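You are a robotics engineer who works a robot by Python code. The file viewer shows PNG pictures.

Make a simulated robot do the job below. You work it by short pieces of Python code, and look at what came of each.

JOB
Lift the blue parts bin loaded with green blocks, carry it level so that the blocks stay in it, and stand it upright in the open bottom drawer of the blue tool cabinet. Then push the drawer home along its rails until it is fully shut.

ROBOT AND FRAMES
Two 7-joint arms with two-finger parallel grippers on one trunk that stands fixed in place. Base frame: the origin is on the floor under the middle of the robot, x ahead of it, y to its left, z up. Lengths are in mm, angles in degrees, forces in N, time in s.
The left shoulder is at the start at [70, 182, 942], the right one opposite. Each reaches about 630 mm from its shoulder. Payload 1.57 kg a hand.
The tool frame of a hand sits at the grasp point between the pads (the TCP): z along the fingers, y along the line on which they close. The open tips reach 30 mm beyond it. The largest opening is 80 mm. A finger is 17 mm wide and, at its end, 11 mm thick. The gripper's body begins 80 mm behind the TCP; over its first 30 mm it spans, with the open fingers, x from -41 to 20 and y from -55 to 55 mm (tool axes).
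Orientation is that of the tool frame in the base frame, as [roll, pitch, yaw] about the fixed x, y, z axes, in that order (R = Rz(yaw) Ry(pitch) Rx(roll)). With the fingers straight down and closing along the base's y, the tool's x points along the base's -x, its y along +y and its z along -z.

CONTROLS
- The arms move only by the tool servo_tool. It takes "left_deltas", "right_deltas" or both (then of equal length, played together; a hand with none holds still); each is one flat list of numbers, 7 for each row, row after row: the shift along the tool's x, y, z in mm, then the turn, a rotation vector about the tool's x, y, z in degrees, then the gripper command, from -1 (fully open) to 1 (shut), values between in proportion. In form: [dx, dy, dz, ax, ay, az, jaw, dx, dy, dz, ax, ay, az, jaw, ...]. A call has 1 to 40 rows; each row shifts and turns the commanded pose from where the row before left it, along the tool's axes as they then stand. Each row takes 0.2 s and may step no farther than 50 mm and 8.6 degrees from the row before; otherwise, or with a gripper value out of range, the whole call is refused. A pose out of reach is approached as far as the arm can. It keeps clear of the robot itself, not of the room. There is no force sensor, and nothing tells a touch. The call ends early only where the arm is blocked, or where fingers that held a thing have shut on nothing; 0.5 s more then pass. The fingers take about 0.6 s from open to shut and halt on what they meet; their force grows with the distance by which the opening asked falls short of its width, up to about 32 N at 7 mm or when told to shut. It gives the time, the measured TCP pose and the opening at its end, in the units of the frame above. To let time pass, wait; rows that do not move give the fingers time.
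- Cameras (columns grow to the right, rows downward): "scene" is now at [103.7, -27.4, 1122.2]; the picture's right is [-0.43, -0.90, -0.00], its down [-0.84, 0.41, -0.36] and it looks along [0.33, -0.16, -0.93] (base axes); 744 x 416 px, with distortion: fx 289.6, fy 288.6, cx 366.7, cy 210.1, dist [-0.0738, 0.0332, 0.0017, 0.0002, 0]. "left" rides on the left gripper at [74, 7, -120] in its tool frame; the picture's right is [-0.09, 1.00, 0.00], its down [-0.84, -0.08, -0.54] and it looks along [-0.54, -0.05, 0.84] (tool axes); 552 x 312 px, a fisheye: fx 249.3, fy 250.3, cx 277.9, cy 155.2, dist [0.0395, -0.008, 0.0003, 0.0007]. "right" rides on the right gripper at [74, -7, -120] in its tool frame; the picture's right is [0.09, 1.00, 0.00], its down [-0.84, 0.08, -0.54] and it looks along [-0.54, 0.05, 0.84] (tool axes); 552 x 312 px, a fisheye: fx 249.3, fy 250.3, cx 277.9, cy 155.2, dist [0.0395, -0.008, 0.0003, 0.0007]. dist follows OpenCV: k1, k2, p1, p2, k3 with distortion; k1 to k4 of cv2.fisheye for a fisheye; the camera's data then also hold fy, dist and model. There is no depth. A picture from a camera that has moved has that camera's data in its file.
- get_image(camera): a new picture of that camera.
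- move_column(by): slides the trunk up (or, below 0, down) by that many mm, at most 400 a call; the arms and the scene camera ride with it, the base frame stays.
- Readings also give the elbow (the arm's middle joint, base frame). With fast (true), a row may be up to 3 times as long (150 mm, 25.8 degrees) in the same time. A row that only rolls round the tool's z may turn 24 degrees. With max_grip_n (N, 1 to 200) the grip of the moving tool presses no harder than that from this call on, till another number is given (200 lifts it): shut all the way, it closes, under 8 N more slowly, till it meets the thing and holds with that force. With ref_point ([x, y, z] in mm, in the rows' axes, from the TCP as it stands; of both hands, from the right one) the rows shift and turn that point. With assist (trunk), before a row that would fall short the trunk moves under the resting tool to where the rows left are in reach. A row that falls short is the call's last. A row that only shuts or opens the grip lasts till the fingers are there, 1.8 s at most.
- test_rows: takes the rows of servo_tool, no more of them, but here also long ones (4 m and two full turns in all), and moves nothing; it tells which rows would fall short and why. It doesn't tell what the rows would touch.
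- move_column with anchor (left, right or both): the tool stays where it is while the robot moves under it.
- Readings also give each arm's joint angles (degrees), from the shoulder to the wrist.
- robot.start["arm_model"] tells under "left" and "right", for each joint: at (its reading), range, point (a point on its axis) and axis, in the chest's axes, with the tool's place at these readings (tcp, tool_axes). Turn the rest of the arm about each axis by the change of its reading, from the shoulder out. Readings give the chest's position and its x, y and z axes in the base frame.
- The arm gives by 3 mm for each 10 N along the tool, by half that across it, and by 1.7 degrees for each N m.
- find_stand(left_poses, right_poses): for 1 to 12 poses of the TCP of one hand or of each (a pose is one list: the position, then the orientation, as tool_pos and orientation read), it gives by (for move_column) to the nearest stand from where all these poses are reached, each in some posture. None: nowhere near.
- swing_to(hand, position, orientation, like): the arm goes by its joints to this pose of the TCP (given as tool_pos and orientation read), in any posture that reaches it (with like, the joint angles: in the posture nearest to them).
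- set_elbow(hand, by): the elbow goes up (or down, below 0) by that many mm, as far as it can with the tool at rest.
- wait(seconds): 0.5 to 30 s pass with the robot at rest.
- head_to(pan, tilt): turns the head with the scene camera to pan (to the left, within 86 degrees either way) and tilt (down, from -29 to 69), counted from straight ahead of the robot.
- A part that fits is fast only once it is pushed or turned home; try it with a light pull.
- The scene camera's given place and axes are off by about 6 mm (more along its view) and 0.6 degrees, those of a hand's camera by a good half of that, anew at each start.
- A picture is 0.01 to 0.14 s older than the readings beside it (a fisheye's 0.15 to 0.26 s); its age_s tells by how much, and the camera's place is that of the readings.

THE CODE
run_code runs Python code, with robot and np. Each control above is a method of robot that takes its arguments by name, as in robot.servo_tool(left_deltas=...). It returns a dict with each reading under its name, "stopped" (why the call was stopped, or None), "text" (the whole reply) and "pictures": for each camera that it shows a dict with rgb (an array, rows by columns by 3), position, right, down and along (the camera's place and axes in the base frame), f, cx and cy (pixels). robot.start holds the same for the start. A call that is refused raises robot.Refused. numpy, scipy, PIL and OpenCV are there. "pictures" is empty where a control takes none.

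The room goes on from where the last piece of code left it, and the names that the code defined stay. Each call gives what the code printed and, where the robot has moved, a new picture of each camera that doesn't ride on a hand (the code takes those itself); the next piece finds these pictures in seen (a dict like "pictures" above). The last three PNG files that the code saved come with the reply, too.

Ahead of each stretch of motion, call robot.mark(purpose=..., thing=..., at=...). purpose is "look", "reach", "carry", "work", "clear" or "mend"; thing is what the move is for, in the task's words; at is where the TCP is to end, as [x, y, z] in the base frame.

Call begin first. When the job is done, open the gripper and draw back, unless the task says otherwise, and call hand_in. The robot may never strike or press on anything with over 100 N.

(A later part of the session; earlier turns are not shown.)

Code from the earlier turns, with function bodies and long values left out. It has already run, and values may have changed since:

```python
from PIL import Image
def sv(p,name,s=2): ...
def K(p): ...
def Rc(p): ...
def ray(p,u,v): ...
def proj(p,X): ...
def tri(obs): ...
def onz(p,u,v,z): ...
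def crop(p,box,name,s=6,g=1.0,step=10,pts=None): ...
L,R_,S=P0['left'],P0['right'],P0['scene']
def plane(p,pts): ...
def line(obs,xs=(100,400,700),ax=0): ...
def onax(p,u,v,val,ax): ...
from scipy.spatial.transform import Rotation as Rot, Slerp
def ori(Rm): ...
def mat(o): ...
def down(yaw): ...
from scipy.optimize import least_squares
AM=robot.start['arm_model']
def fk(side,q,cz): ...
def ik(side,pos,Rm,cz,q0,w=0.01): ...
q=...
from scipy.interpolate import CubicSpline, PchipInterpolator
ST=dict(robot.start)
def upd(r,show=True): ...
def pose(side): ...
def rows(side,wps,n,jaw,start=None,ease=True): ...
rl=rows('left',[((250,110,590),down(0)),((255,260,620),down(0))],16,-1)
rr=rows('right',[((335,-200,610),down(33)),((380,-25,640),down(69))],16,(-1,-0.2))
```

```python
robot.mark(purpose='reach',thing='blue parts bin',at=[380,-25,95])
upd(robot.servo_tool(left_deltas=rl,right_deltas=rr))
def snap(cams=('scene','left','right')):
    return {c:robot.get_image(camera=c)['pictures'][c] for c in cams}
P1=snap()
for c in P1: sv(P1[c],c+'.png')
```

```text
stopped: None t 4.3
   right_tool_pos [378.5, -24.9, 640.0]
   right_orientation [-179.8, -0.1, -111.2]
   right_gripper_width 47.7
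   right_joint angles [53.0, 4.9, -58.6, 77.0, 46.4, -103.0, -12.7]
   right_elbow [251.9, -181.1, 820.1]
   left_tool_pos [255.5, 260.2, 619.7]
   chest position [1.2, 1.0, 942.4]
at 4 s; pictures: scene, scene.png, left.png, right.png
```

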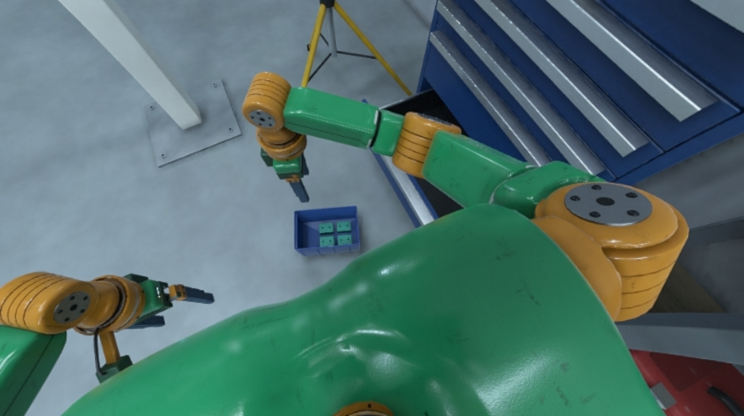

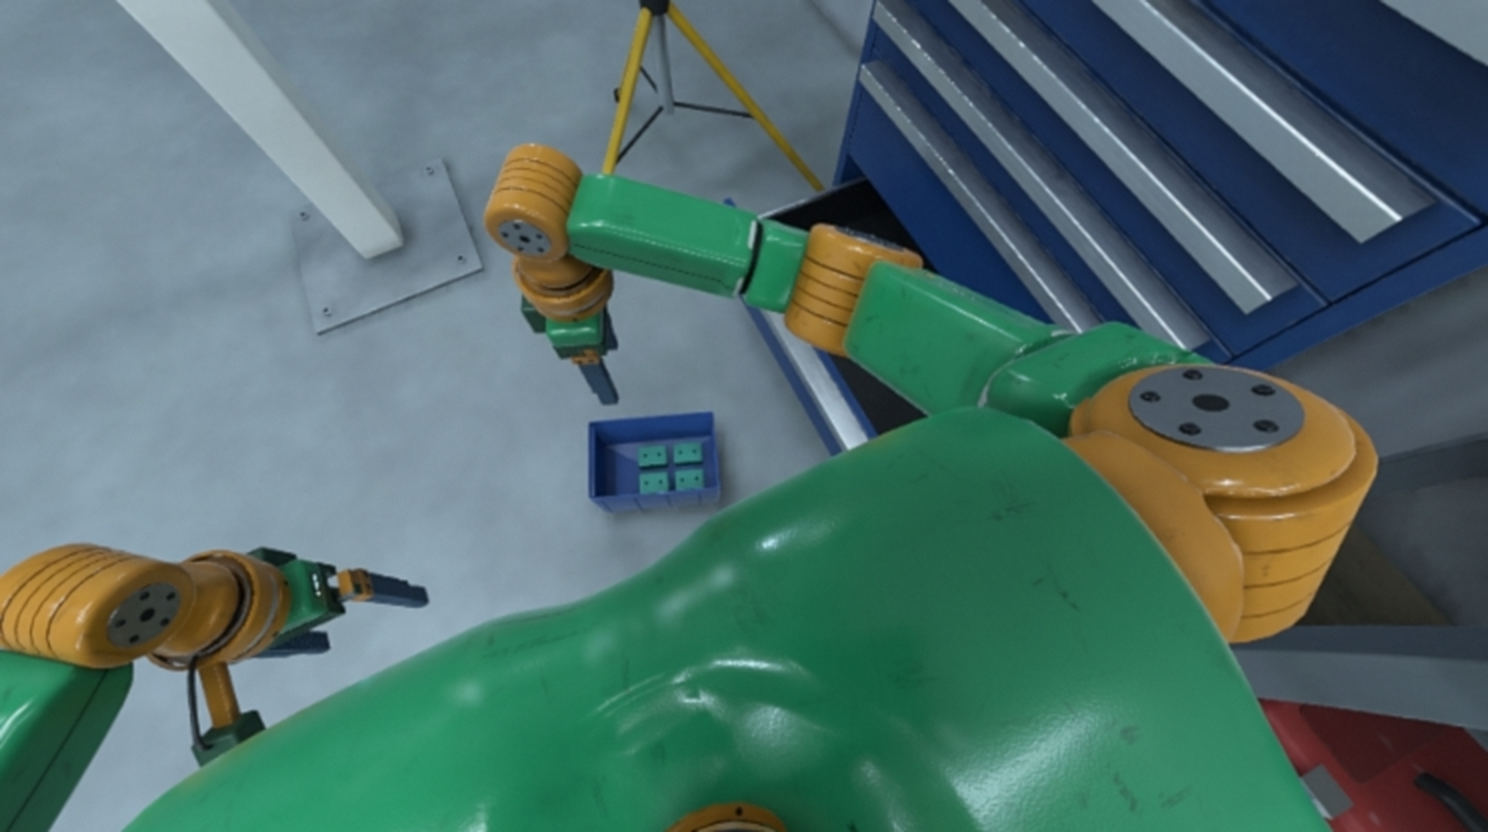

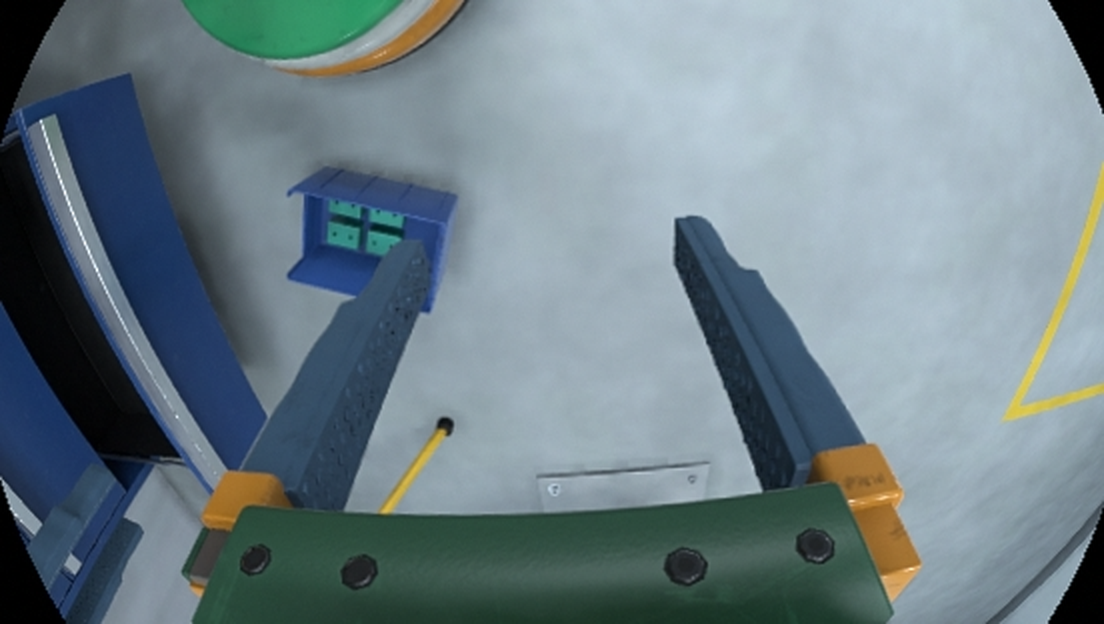

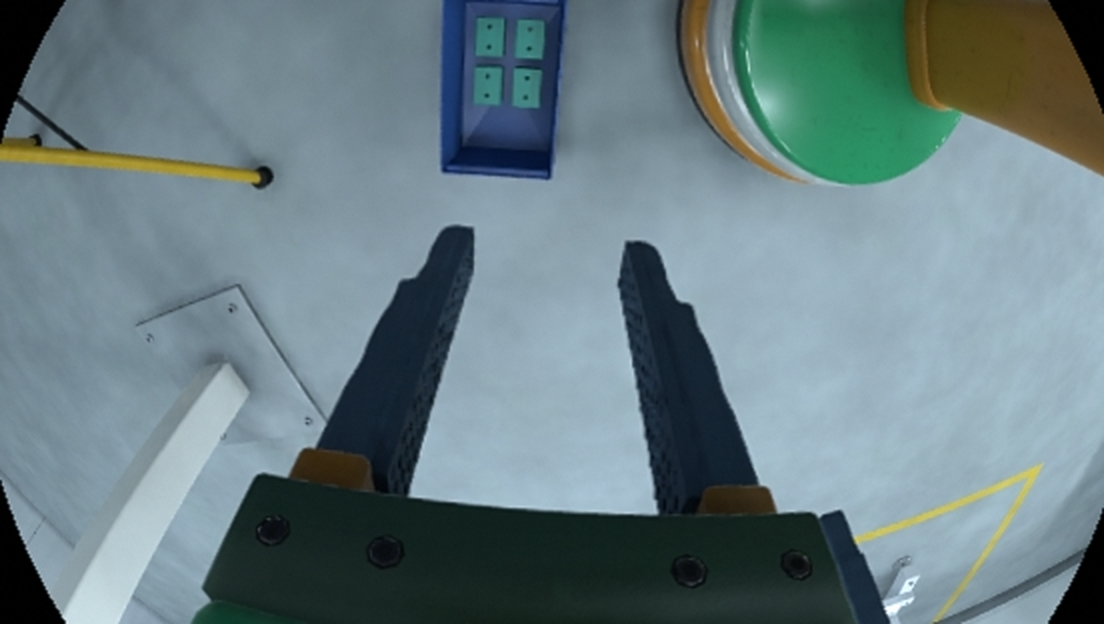

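```python
upd(robot.move_column(by=-400))
P2=snap()
for c in P2: sv(P2[c],c+'.png')
q=np.array(ST['right_joint angles'])
for cz in (542,520,500):
    q1,e=ik('right',np.array([380,-25,92]),down(69),cz,q); print(cz,q1.round(0),e)
```

```text
stopped: None t 9.7
   right_tool_pos [379.3, -24.3, 241.4]
   right_orientation [-179.8, -0.1, -111.2]
   right_gripper_width 47.7
   right_joint angles [53.1, 4.9, -58.4, 76.7, 46.4, -103.1, -12.9]
   right_elbow [250.8, -181.9, 419.2]
   left_tool_pos [254.4, 259.4, 220.1]
   chest position [0.0, 0.7, 542.2]
542 [ 49. -16. -63.  14.  42. -61. -36.] 0.18729692391620364
520 [ 46.  -6. -64.  40.  41. -73. -27.] 0.007992723793085457
500 [ 46.  -2. -64.  50.  41. -79. -23.] 0.004220575086036318
at 10 s; pictures: scene, scene.png, left.png, right.png
```

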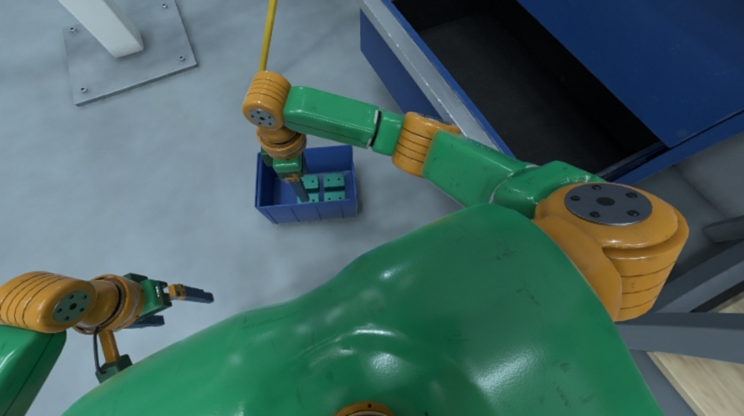

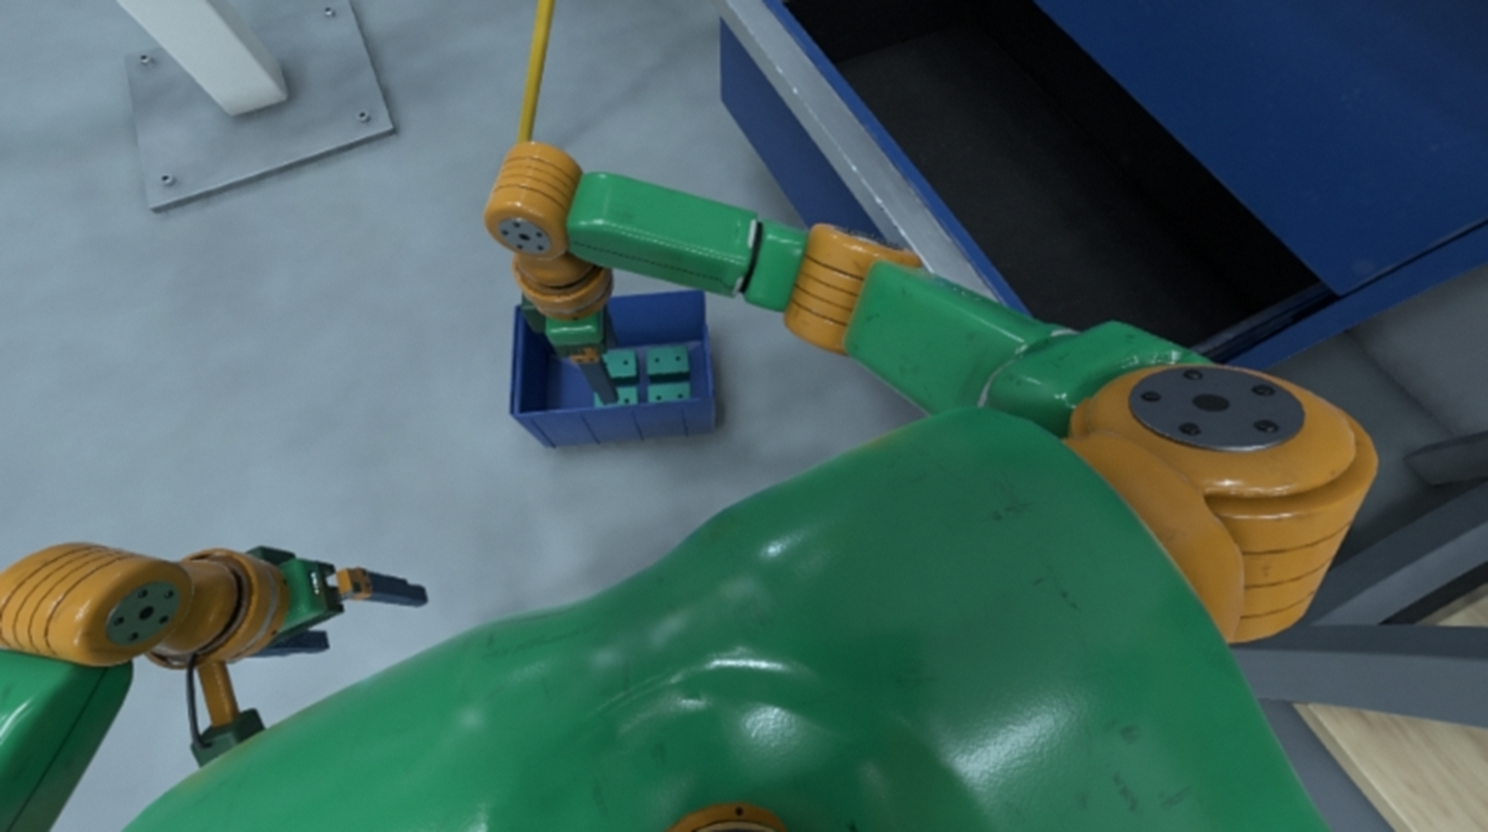

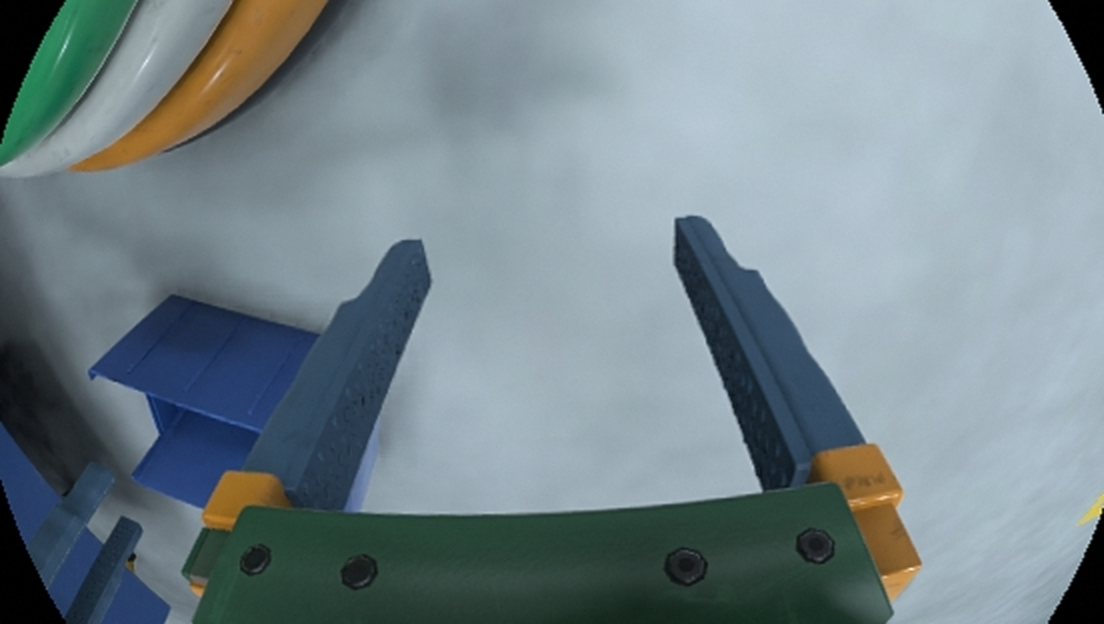

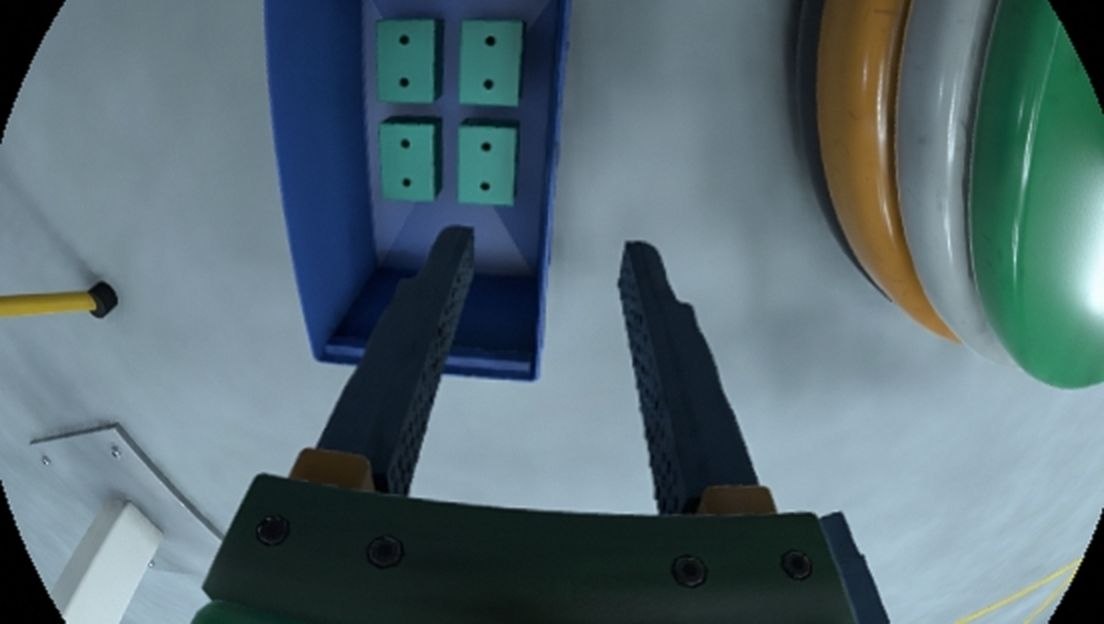

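```python
crop(P2['right'],(120,0,320,200),'a.png',6,0.6,10)
crop(P2['scene'],(245,135,375,235),'b.png',9,0.6,10)
crop(P2['scene'],(350,0,744,200),'c.png',4,0.45,20)
```

```text
at 10 s; pictures: a.png, b.png, c.png
```

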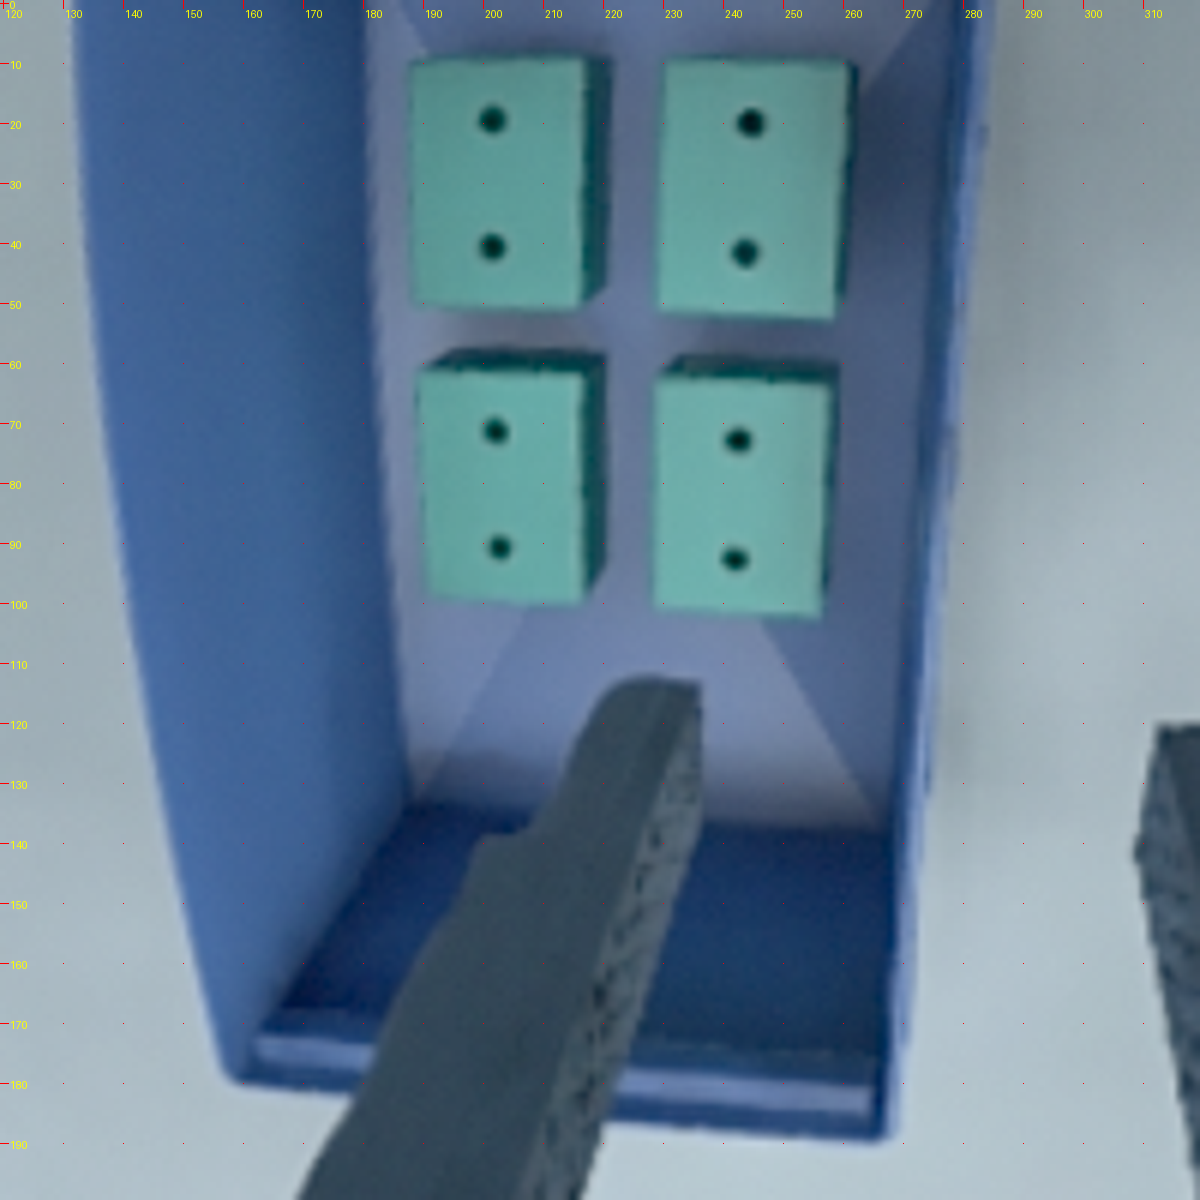

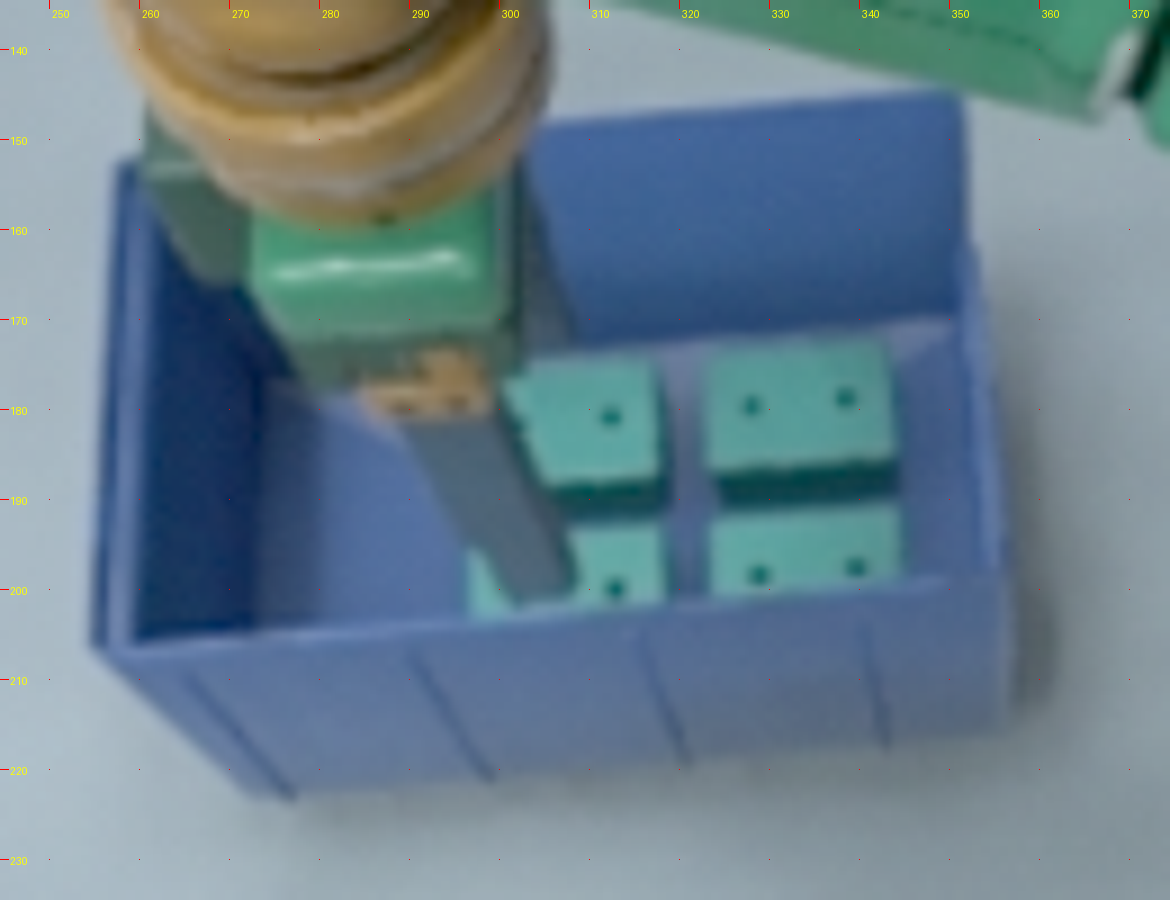

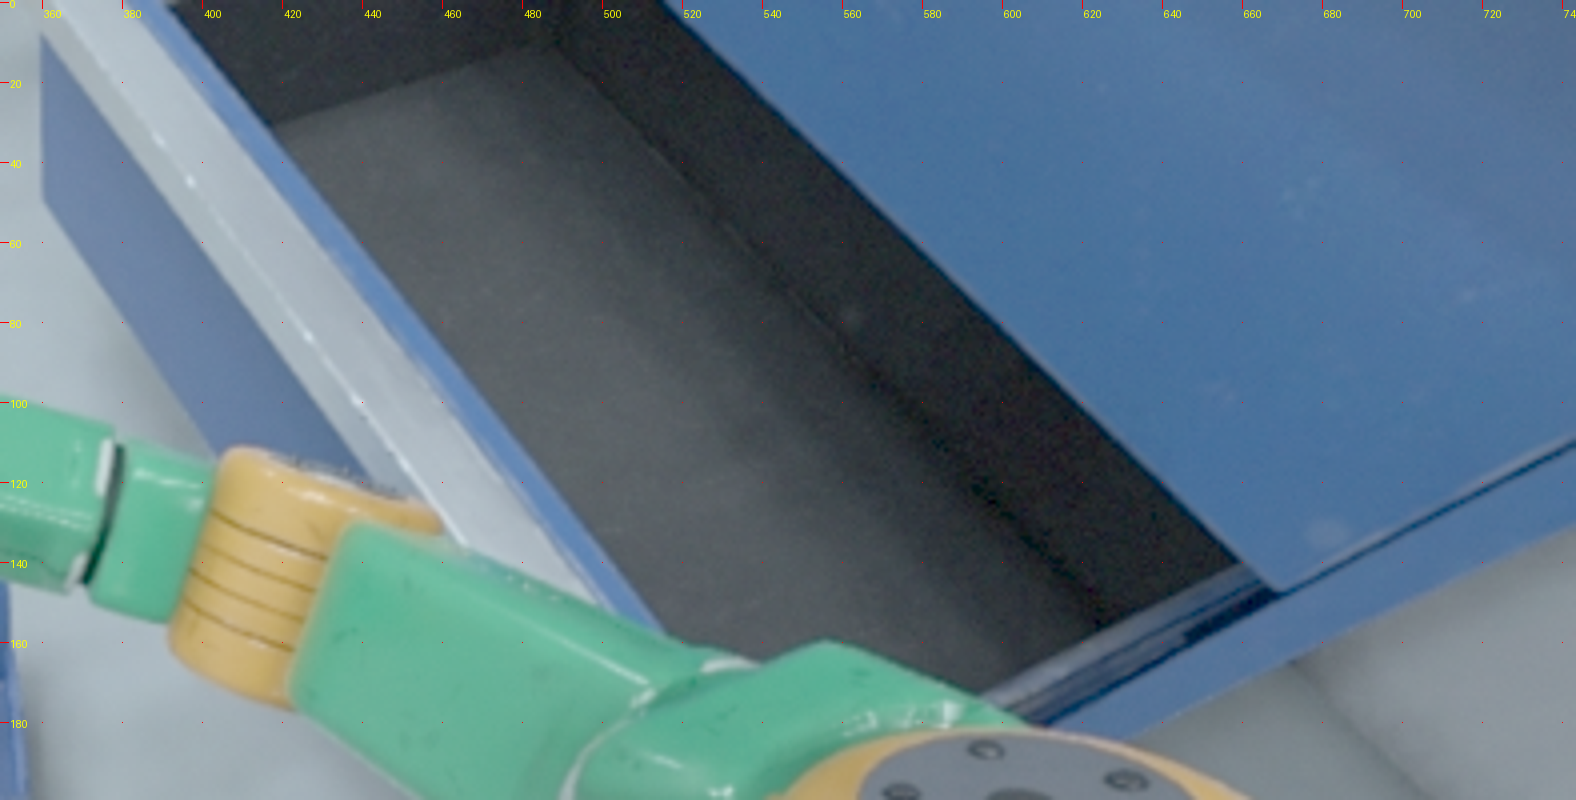

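```python
R2,S2=P2['right'],P2['scene']
print('back near top',tri([(R2,268.5,189.5),(R_,429,121.5)]),tri([(R2,268.5,189.5),(P1['right'],275.3,89.3)]))
print('back far top',tri([(R2,156.5,179.5),(R_,400,159.8)]),tri([(R2,156.5,179.5),(P1['right'],220.5,86)]))
for a,b in [((244.7,19.8),(362.5,92.3)),((242,92.4),(387.4,107.4)),((201.5,19.2),(352.3,108)),((202.7,90.5),(377.3,121.9))]: print(tri([(R2,*a),(R_,*b)]))
w=np.array([onz(R2,*q,126) for q in [(282.7,2),(279,50),(274.5,100),(270,150),(267,186)]]); print(w, np.degrees(np.arctan2(*(w[-1]-w[0])[[1,0]])))
w=np.array([onz(R2,*q,126) for q in [(131.5,2),(135,60),(144,125),(156,177)]]); print(w, np.degrees(np.arctan2(*(w[-1]-w[0])[[1,0]])))
print('ribs',[onz(R2,*q,112) for q in [(283.5,21),(278.5,74),(274,130)]])
print('ribs S',[onz(S2,*q,0) for q in [(356,216),(343,217.5),(321,219.5),(299,221.5),(277,223.5),(272,223)]])
print('front far bottom',tri([(L,202.5,225),(S2,360,49)]),tri([(S,361.5,134),(S2,360,49)]))
print('floor far back corner',tri([(L,103,223),(S2,487,9)]))
print('floor far edge',line([(S,[(384,127),(443,103)]),(S2,[(418,31),(487,9)])],(-400,-650),1))
print('floor far edge',line([(S,[(384,127),(443,103)]),(R_,[(187,195),(267,202)])],(-400,-650),1))
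print('upper bottom edge',line([(S,[(424,77),(461,122),(521,211)]),(S2,[(516,0),(600,81),(669,147)])]))
print('upper bottom edge',line([(R_,[(135,2),(137,60),(143,110),(152.5,160)]),(S2,[(516,0),(600,81),(669,147)])]))
print('front inner',line([(S,[(364.5,99),(400,155),(437.5,216)]),(S2,[(391,1),(460,86),(516,158)])]))
print('front inner',line([(R_,[(296,2),(286,80),(278,160),(268,240)]),(S2,[(391,1),(460,86),(516,158)])]))
print('upper corner',onz(S2,669,147,358))
```

```text
back near top (array([427.3,  96.9, 124.5]), [1.9, 1.9]) (array([425.3,  96.8, 122.6]), [1.9, 1.9])
back far top (array([557.4,  38.5, 135.2]), [2.5, 2.5]) (array([561.2,  42.8, 126.8]), [2.5, 2.5])
(array([400.7, -97.6,  42.5]), [0.8, 0.8])
(array([431.6, -11.7,  53.5]), [0.8, 0.8])
(array([ 452.2, -117.1,   42.2]), [0.1, 0.1])
(array([481.9, -30.4,  52.6]), [0.1, 0.1])
[[ 353.4 -103.2  126. ]
 [ 368.6  -61.7  126. ]
 [ 386.5  -15.1  126. ]
 [ 407.7   39.4  126. ]
 [ 426.2   87.5  126. ]] 69.10557194348294
[[ 488.5 -157.3  126. ]
 [ 509.9 -102.   126. ]
 [ 536.6  -32.4  126. ]
 [ 561.6   37.4  126. ]] 69.42138342379299
ribs [array([357.3, -85.8, 112. ]), array([376.4, -36.1, 112. ]), array([398.7,  23.6, 112. ])]
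ribs S [array([ 352.2, -114.1,    0. ]), array([363.3, -81.3,   0. ]), array([383.4, -26.4,   0. ]), array([403.5,  28.4,   0. ]), array([423.6,  83.2,   0. ]), array([430.8,  94.9,   0. ])]
front far bottom (array([ 484.4, -196. ,  384.4]), [0.8, 0.8]) (array([ 752.9, -316.3,  144.5]), [0.9, 0.9])
floor far back corner (array([ 565.3, -542.9,  310.1]), [1.1, 1.1])
floor far edge [([738.3, -400.0, 153.9], [-0.0, -0.0]), ([748.1, -650.0, 144.9], [-0.0, -0.0])]
floor far edge [([738.5, -400.0, 153.7], [0.0, 0.0]), ([747.3, -650.0, 146.0], [0.0, 0.0])]
upper bottom edge [([100.0, -556.6, 356.2], [-0.0, 0.0]), ([400.0, -563.1, 350.4], [-0.0, 0.0]), ([700.0, -569.6, 344.6], [-0.0, 0.0])]
upper bottom edge [([100.0, -579.1, 340.7], [-0.0, -0.0]), ([400.0, -583.1, 336.6], [-0.0, -0.0]), ([700.0, -587.1, 332.5], [-0.0, -0.0])]
front inner [([100.0, -333.6, 344.3], [-0.0, -0.0]), ([400.0, -329.4, 349.1], [-0.0, -0.0]), ([700.0, -325.2, 353.9], [-0.0, -0.0])]
front inner [([100.0, -336.8, 340.4], [0.0, -0.0]), ([400.0, -337.6, 339.1], [0.0, -0.0]), ([700.0, -338.4, 337.7], [0.0, -0.0])]
upper corner [ 123.4 -554.   358. ]
at 10 s; pictures: none, as the robot has not moved
```

```python
def multi(items,name,s=6,g=0.7,cols=2):
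    ims=[]
    for p,box in items:
        crop(p,box,'/tmp/t.png',s,g,10); ims.append(Image.open('/tmp/t.png').copy())
    W=max(i.width for i in ims);H=max(i.height for i in ims); o=Image.new('RGB',(W*cols,H*(-(-len(ims)//cols))))
    for k,i in enumerate(ims): o.paste(i,(W*(k%cols),H*(k//cols)))
    o.save(name)
multi([(P1['scene'],(135,70,255,175)),(S2,(55,0,205,110)),(P1['right'],(60,135,180,230)),(R2,(10,205,130,295))],'a.png',5)
multi([(P1['left'],(135,75,240,160)),(P1['left'],(260,220,365,262)),(P1['right'],(210,0,300,95)),(P1['scene'],(285,195,375,265))],'b.png',7)
```

```text
at 10 s; pictures: a.png, t.png, b.png
```

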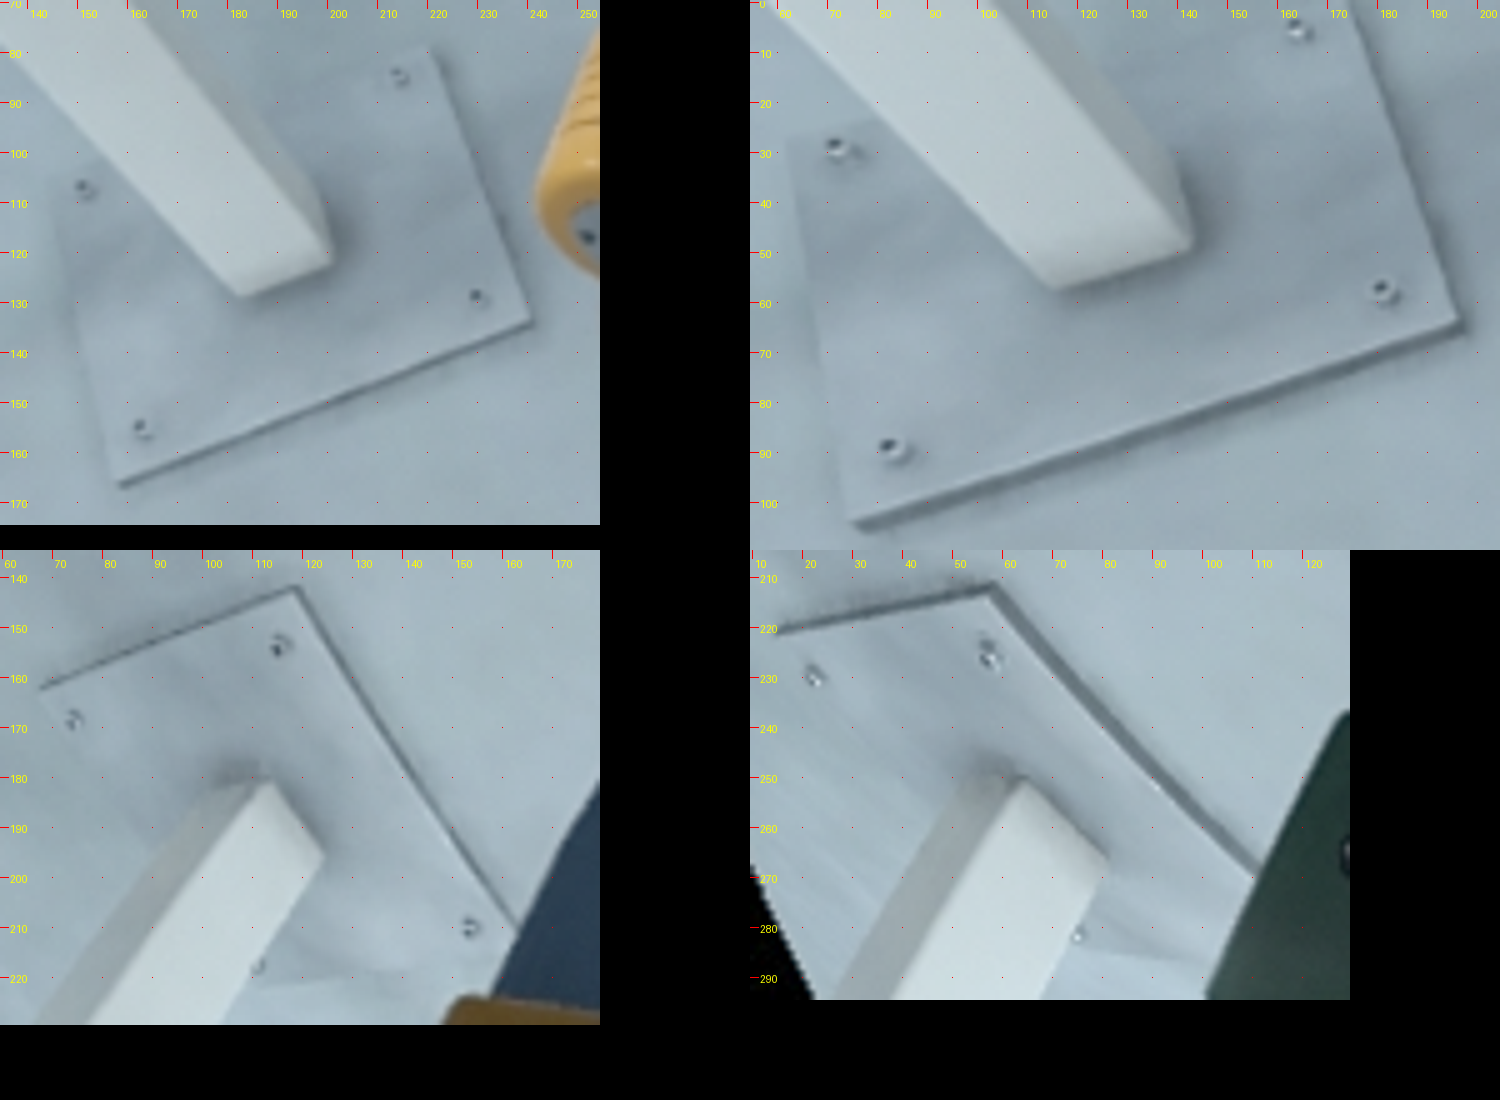

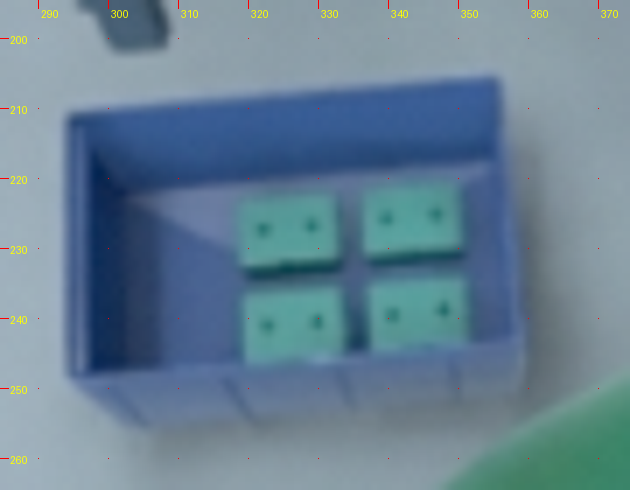

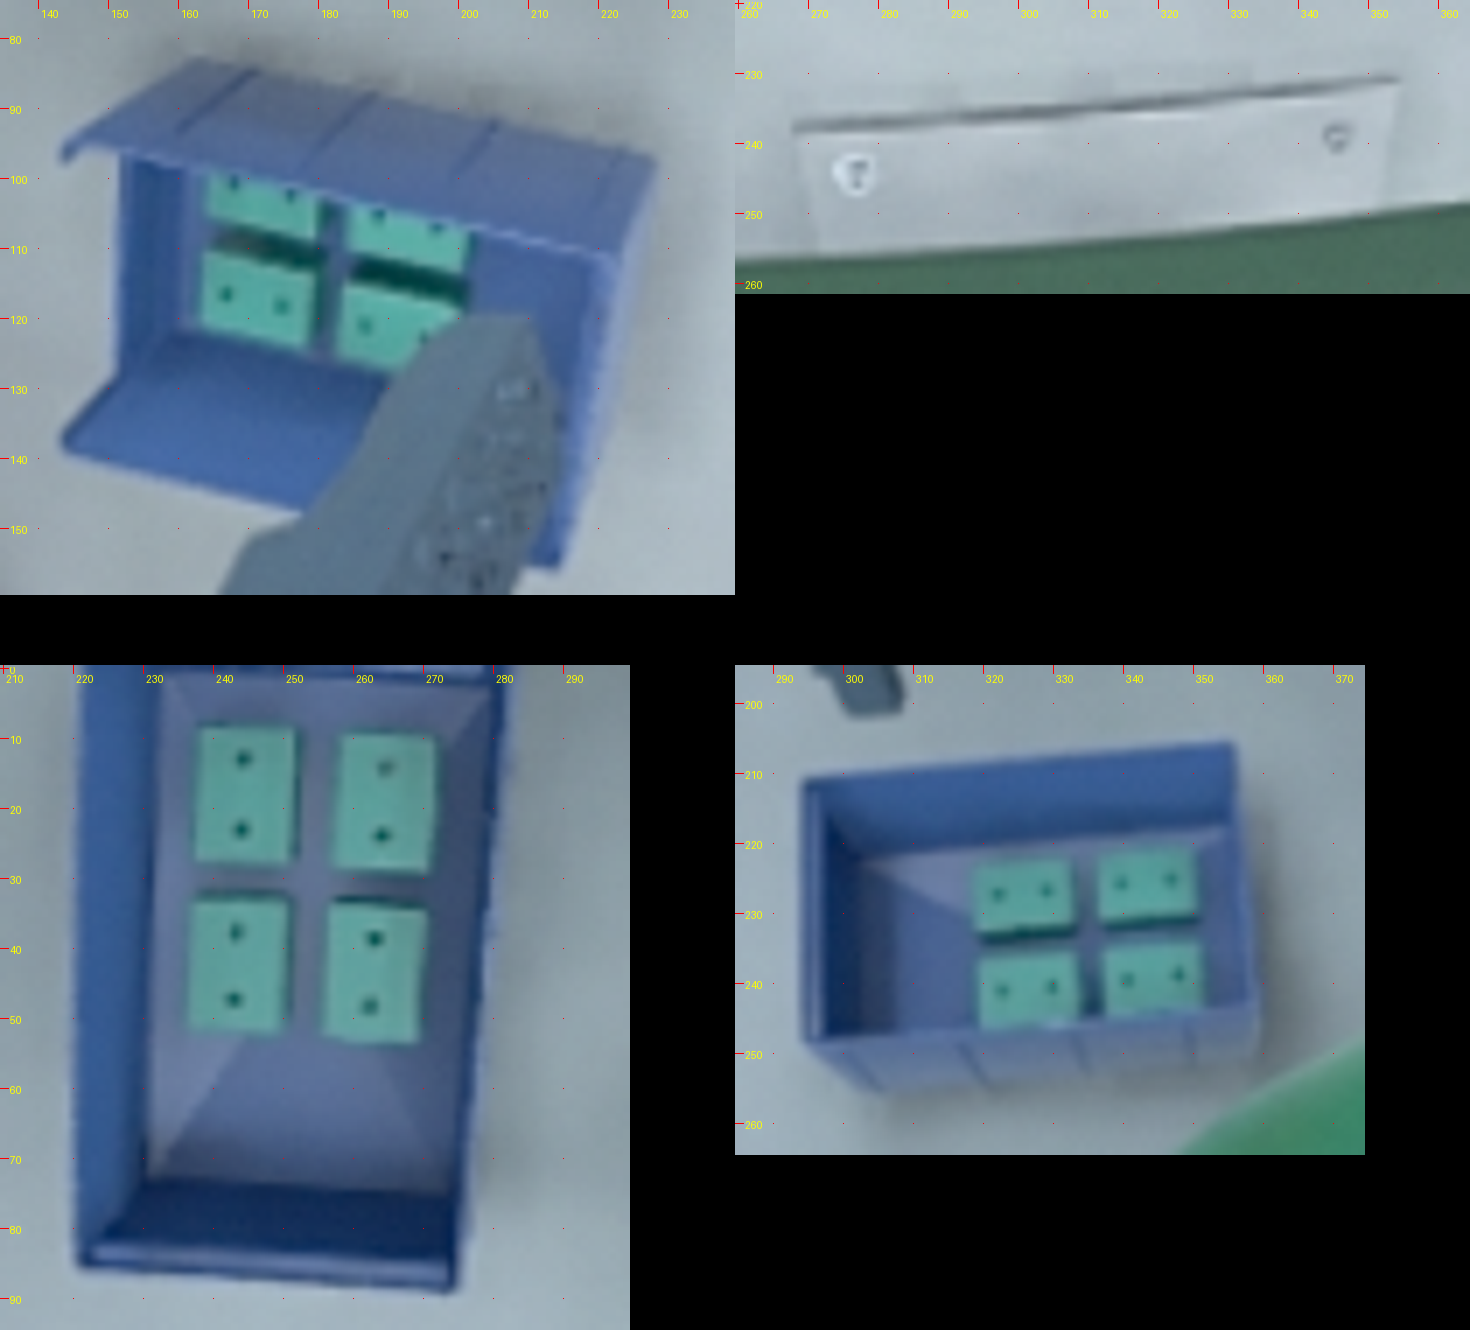

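```python
V={'L0':L,'R0':R_,'S0':S,'L1':P1['left'],'R1':P1['right'],'S1':P1['scene'],'L2':P2['left'],'R2':R2,'S2':S2}
PT={}
H={'L0':[(258.8,104.7),(268.7,107),(283.1,110.8),(292.7,113.2),(254.3,122.5),(264,124.7),(278,128),(287.3,130.4)],
'R0':[(362.5,92.3),(370,96.8),(380.6,103.2),(387.4,107.4),(352.3,108),(359.6,112),(370.4,118.2),(377.3,121.9)],
'L1':[(167.9,100.6),(176.1,102.4),(188.6,105.1),(197,107),(166.8,116.5),(174.8,118.3),(186.7,121),None],
'R1':[(264.6,14.2),(264.1,23.8),(263,38.6),(262.4,48.2),(244.3,12.9),(244,23),(243.3,37.7),(243,47.3)],
'S1':[(347.9,238.7),(340.5,239.5),(329.9,240.5),(322.7,241),(346.8,225.1),(339.7,225.7),(329,226.7),(322,227.3)],
'R2':[(244.7,19.8),(243.6,41.5),(242.6,72.8),(242,92.4),(201.5,19.2),(201.5,40.5),(202.2,71.3),(202.7,90.5)],
'S2':[(339.6,197.6),(328.9,198.4),(312.9,199.9),None,(338.5,178.7),(328,179.6),(312.4,180.8),None]}
for v,l in H.items():
    for i,q in enumerate(l):
        if q: PT.setdefault('h%d'%i,[]).append((v,q,0.3))
PT['plate1']=[('S1',(240.8,134.2),.7),('S2',(197,64.8),.7),('R1',(119,142),.7),('R2',(58,212),.7),('L1',(267.8,237.7),.7)]
PT['plate2']=[('S1',(158,166.7),.7),('S2',(75.5,105),.7),('L1',(354.5,230.6),.7)]
PT['bolt1']=[('S1',(229.6,128.7),.7),('S2',(180.6,57),.7),('R1',(115,154.6),.7),('R2',(57.3,226.5),.7),('L1',(277,245.3),.7)]
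PT['bolt2']=[('S1',(162.4,154.8),.7),('S2',(82,88.7),.7),('R1',(153,210.8),.7),('L1',(345.7,240),.7)]
PT['post1']=[('S1',(200.5,122),1),('S2',(143,49),1),('R1',(114.2,180.6),1),('R2',(64.8,250.2),1)]
PT['foot']=[('L0',(293,223.3),1),('R0',(342,213.3),1),('S0',(288.7,149.3),1),('L1',(222,213),1),('R1',(131,88.5),1),('R2',(51.5,149.5),1)]
PT['bnt']=[('L0',(334.5,121.5),.8),('R0',(429,121.5),.8),('R1',(275.3,89.2),.8),('R2',(268.5,189.5),.8),('S1',(294,248.3),.8),('S2',(254.5,206.5),.8)]
PT['bft']=[('L0',(315.5,167.8),.8),('R0',(400,159.8),.8),('R1',(220.3,86),.8),('R2',(156.5,179.8),.8),('S1',(293.9,210.6),.8),('S2',(257.2,152.4),.8),('L1',(214.5,156.2),.8)]
PT['fft']=[('L0',(232.5,148.8),.8),('S1',(356,205.4),.8),('S2',(351.4,144.7),.8),('L1',(143,139),.8)]
# drawer lines: (axis, name a, name b)
LN=[(0,'yi','zt','L0',[(73.5,31),(83,70),(100,120),(119,165),(137.5,202)]),(0,'yi','zt','R0',[(296,2),(286,80),(278,160),(268,240)]),(0,'yi','zt','S0',[(364.5,99),(437.5,216)]),(0,'yi','zt','S2',[(391,1),(516,158)]),
(0,'yo','zt','L0',[(79,29),(88.5,70),(104,118),(140,198)]),(0,'yo','zt','R0',[(307,2),(296,100),(285,170),(274,250)]),
(0,'yh','zh','L0',[(99,37.5),(109,80),(131,140),(150,184)]),(0,'yh','zh','R0',[(331.5,2),(318,100),(302,180),(287,250)]),(0,'yh','zh','S2',[(397,44.7),(439,100),(462,131)]),
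(0,'yc','zu','L0',[(6,81),(28,135),(60,195),(99,250)]),(0,'yc','zu','R0',[(135,2),(137,60),(143,110),(152.5,160)]),(0,'yc','zu','S0',[(424,77),(461,122),(521,211)]),(0,'yc','zu','S2',[(516,0),(669,147)]),
(0,'yo','zb','L0',[(139,17.5),(160,105),(202.5,225)]),(0,'yo','zb','S0',[(361.5,134),(415,226)]),(0,'yo','zb','S2',[(360,49),(403.5,113)]),
(1,'xf','zf','L0',[(103,223),(124,223.5)]),(1,'xf','zf','R0',[(187,195),(267,202)]),(1,'xf','zf','S0',[(384,127),(443,103)]),(1,'xf','zf','S2',[(418,31),(487,9)]),
(0,'yb','zf','L0',[(103,223),(57,143),(29,75)]),(0,'yb','zf','S2',[(487,9),(530,54),(624,154)]),
(2,'x1','yo','L0',[(202.5,225),(194,255)]),(2,'x1','yo','S0',[(361.5,134),(361,99)]),(2,'x1','yo','S2',[(360,49),(360,10)]),
(2,'x0','yo','L0',[(79,28.5),(139,17.5)]),(2,'x0','yc','S2',[(669,147),(743,108)]),(2,'x1','yc','S0',[(424,77)])]
G0=dict(yi=-338,yo=-322,yh=-289,yc=-570,yb=-740,zt=355,zh=352,zu=358,zb=158,zf=170,xf=720,x0=110,x1=735,yaw=0)
def corr(p,c):
    q=dict(p); Rm=Rc(p); q['position']=p['position']+Rm@c[:3]; Rn=Rm@Rot.from_rotvec(np.radians(c[3:6])).as_matrix(); q['right'],q['down'],q['along']=Rn.T; return q
def BA():
    names=list(PT); gn=list(G0); vs=list(V)
    x0=np.r_[np.zeros(18),np.zeros(6*len(vs)),np.concatenate([tri([(V[v],*q) for v,q,s in PT[n]])[0] for n in names]),[G0[g] for g in gn]]
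    def unpack(x):
        C=dict(zip('LRS',x[:18].reshape(3,6))); k=18+6*len(vs); E=dict(zip(vs,x[18:k].reshape(-1,6)))
        return C,E,dict(zip(names,x[k:k+3*len(names)].reshape(-1,3))),dict(zip(gn,x[k+3*len(names):]))
    def f(x):
        C,E,X,G=unpack(x); W={v:corr(V[v],C[v[0]]+E[v]) for v in vs}; r=[]
        for c in C: r+=list(C[c]/(np.array([4,4,6,.4,.4,.4])*(1 if c=='S' else .6)))
        for v in vs: r+=list(E[v]/np.array([.5,.5,.5,.07,.07,.07]))
        for n in names:
            for v,q,s in PT[n]: r+=list((proj(W[v],X[n])[0]-q)/s)
        r.append((X['plate1'][2]-6)/3); r.append((X['plate2'][2]-6)/3)
        Rz=Rot.from_euler('z',G['yaw'],degrees=True).as_matrix(); c0=np.array([420,-450,0])
        for ax,a,b,v,qs in LN:
            p=np.zeros(3); p[[i for i in range(3) if i!=ax]]=G[a],G[b]; p=Rz@(p-c0)+c0; n=np.cross(p-W[v]['position'],Rz[:,ax]); n/=np.linalg.norm(n)
            for q in qs: r.append(n@ray(W[v],*q)[1]*W[v]['f']/0.8)
        return np.array(r)
    s=least_squares(f,x0,loss='soft_l1',x_scale='jac'); C,E,X,G=unpack(s.x)
    sd=np.sqrt(np.diag(np.linalg.pinv(s.jac.T@s.jac))); SD=unpack(sd)[3]
    print('rms',np.sqrt(np.mean(s.fun**2)).round(2),'max',np.abs(s.fun).max().round(1)); print({k:v.round(2).tolist() for k,v in C.items()}); print({k:v.round(1).tolist() for k,v in X.items()}); print({k:(round(float(v),1),round(float(SD[k]),1)) for k,v in G.items()})
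    return C,E,X,G
C,E,X,G=BA()
R2c=corr(R2,C['R']+E['R2']); zt=(X['bnt'][2]+X['bft'][2]+X['fft'][2])/3
w=np.array([onz(R2c,*q,zt) for q in [(282.7,2),(279,50),(274.5,100),(270,150),(267,186)]]); print(w, np.degrees(np.arctan2(*(w[-1]-w[0])[[1,0]])))
print('ribs',[onz(R2c,*q,112) for q in [(283.5,21),(278.5,74),(274,130)]])
print('ribs S',[onz(corr(S2,C['S']),*q,0) for q in [(356,216),(343,217.5),(321,219.5),(299,221.5),(277,223.5),(272,223)]])
```

```text
rms 0.46 max 2.2
{'L': [1.31, 2.6, 7.82, 0.05, 0.05, -0.13], 'R': [2.7, -0.09, -0.15, -0.01, -0.44, -0.22], 'S': [1.64, 0.88, -7.34, 0.02, 0.38, 0.23]}
{'h0': [402.7, -98.1, 33.5], 'h1': [412.5, -71.8, 33.8], 'h2': [427.2, -32.5, 33.7], 'h3': [437.1, -6.5, 33.8], 'h4': [455.2, -118.0, 33.3], 'h5': [465.2, -91.6, 32.9], 'h6': [479.6, -52.2, 34.1], 'h7': [489.7, -25.9, 33.4], 'plate1': [1094.1, 139.4, 5.6], 'plate2': [1095.6, 538.5, 5.9], 'bolt1': [1134.4, 178.3, 22.4], 'bolt2': [1135.8, 498.9, 22.8], 'post1': [1242.6, 293.5, 17.2], 'foot': [913.6, -32.0, 8.2], 'bnt': [426.4, 94.1, 125.8], 'bft': [564.8, 43.8, 124.2], 'fft': [481.9, -173.0, 124.5]}
{'yi': (-338.2, 1.8), 'yo': (-323.5, 1.7), 'yh': (-289.1, 1.7), 'yc': (-576.6, 3.4), 'yb': (-746.6, 13.9), 'zt': (349.8, 3.4), 'zh': (348.1, 3.3), 'zu': (350.2, 4.4), 'zb': (150.4, 4.5), 'zf': (158.2, 11.0), 'xf': (735.2, 10.7), 'x0': (116.9, 2.0), 'x1': (745.3, 4.9), 'yaw': (-0.2, 0.2)}
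[[ 352.5 -103.1  124.9]
 [ 367.8  -61.3  124.9]
 [ 385.9  -14.5  124.9]
 [ 407.2   40.3  124.9]
 [ 425.9   88.8  124.9]] 69.06860327175092
ribs [array([356.6, -85.7, 112. ]), array([375.7, -36. , 112. ]), array([398. ,  23.9, 112. ])]
ribs S [array([ 348.8, -119.6,    0. ]), array([360.2, -86.6,   0. ]), array([380.7, -31.4,   0. ]), array([401.2,  23.7,   0. ]), array([421.7,  78.9,   0. ]), array([428.9,  90.5,   0. ])]
at 10 s; pictures: none, as the robot has not moved
```

```python
robot.mark(purpose='reach',thing='blue parts bin',at=[383.3,-21.3,90])
upd(robot.move_column(by=-45))
rr=rows('right',[((383.3,-21.3,155),down(69.1)),((383.3,-21.3,90),down(69.1))],9,-0.2)
t=robot.test_rows(right_deltas=rr)['text']; print(t)
if 'every row' in t:
    upd(robot.servo_tool(right_deltas=rr))
P3=snap()
for c in ('left','right'): sv(P3[c],c+'.png')
```

```text
stopped: None t 10.9
   right_tool_pos [379.6, -25.1, 194.3]
   right_orientation [-179.8, -0.1, -111.2]
   right_gripper_width 47.7
   right_joint angles [53.2, 4.9, -58.7, 76.7, 46.5, -102.9, -12.8]
   right_elbow [250.5, -181.1, 377.6]
   left_tool_pos [254.2, 259.9, 174.1]
   chest position [0.8, 1.3, 497.6]
right max step 18.1 0.2
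every row is in reach
stopped: None t 13.0
   right_tool_pos [383.1, -21.6, 91.4]
   right_orientation [179.9, 0.1, -110.7]
   right_gripper_width 47.7
   right_joint angles [47.0, -3.1, -63.4, 47.5, 40.6, -78.7, -24.2]
   right_elbow [236.7, -151.2, 357.9]
   left_tool_pos [254.1, 259.8, 173.6]
   chest position [0.8, 1.4, 497.6]
at 13 s; pictures: scene, left.png, right.png
```

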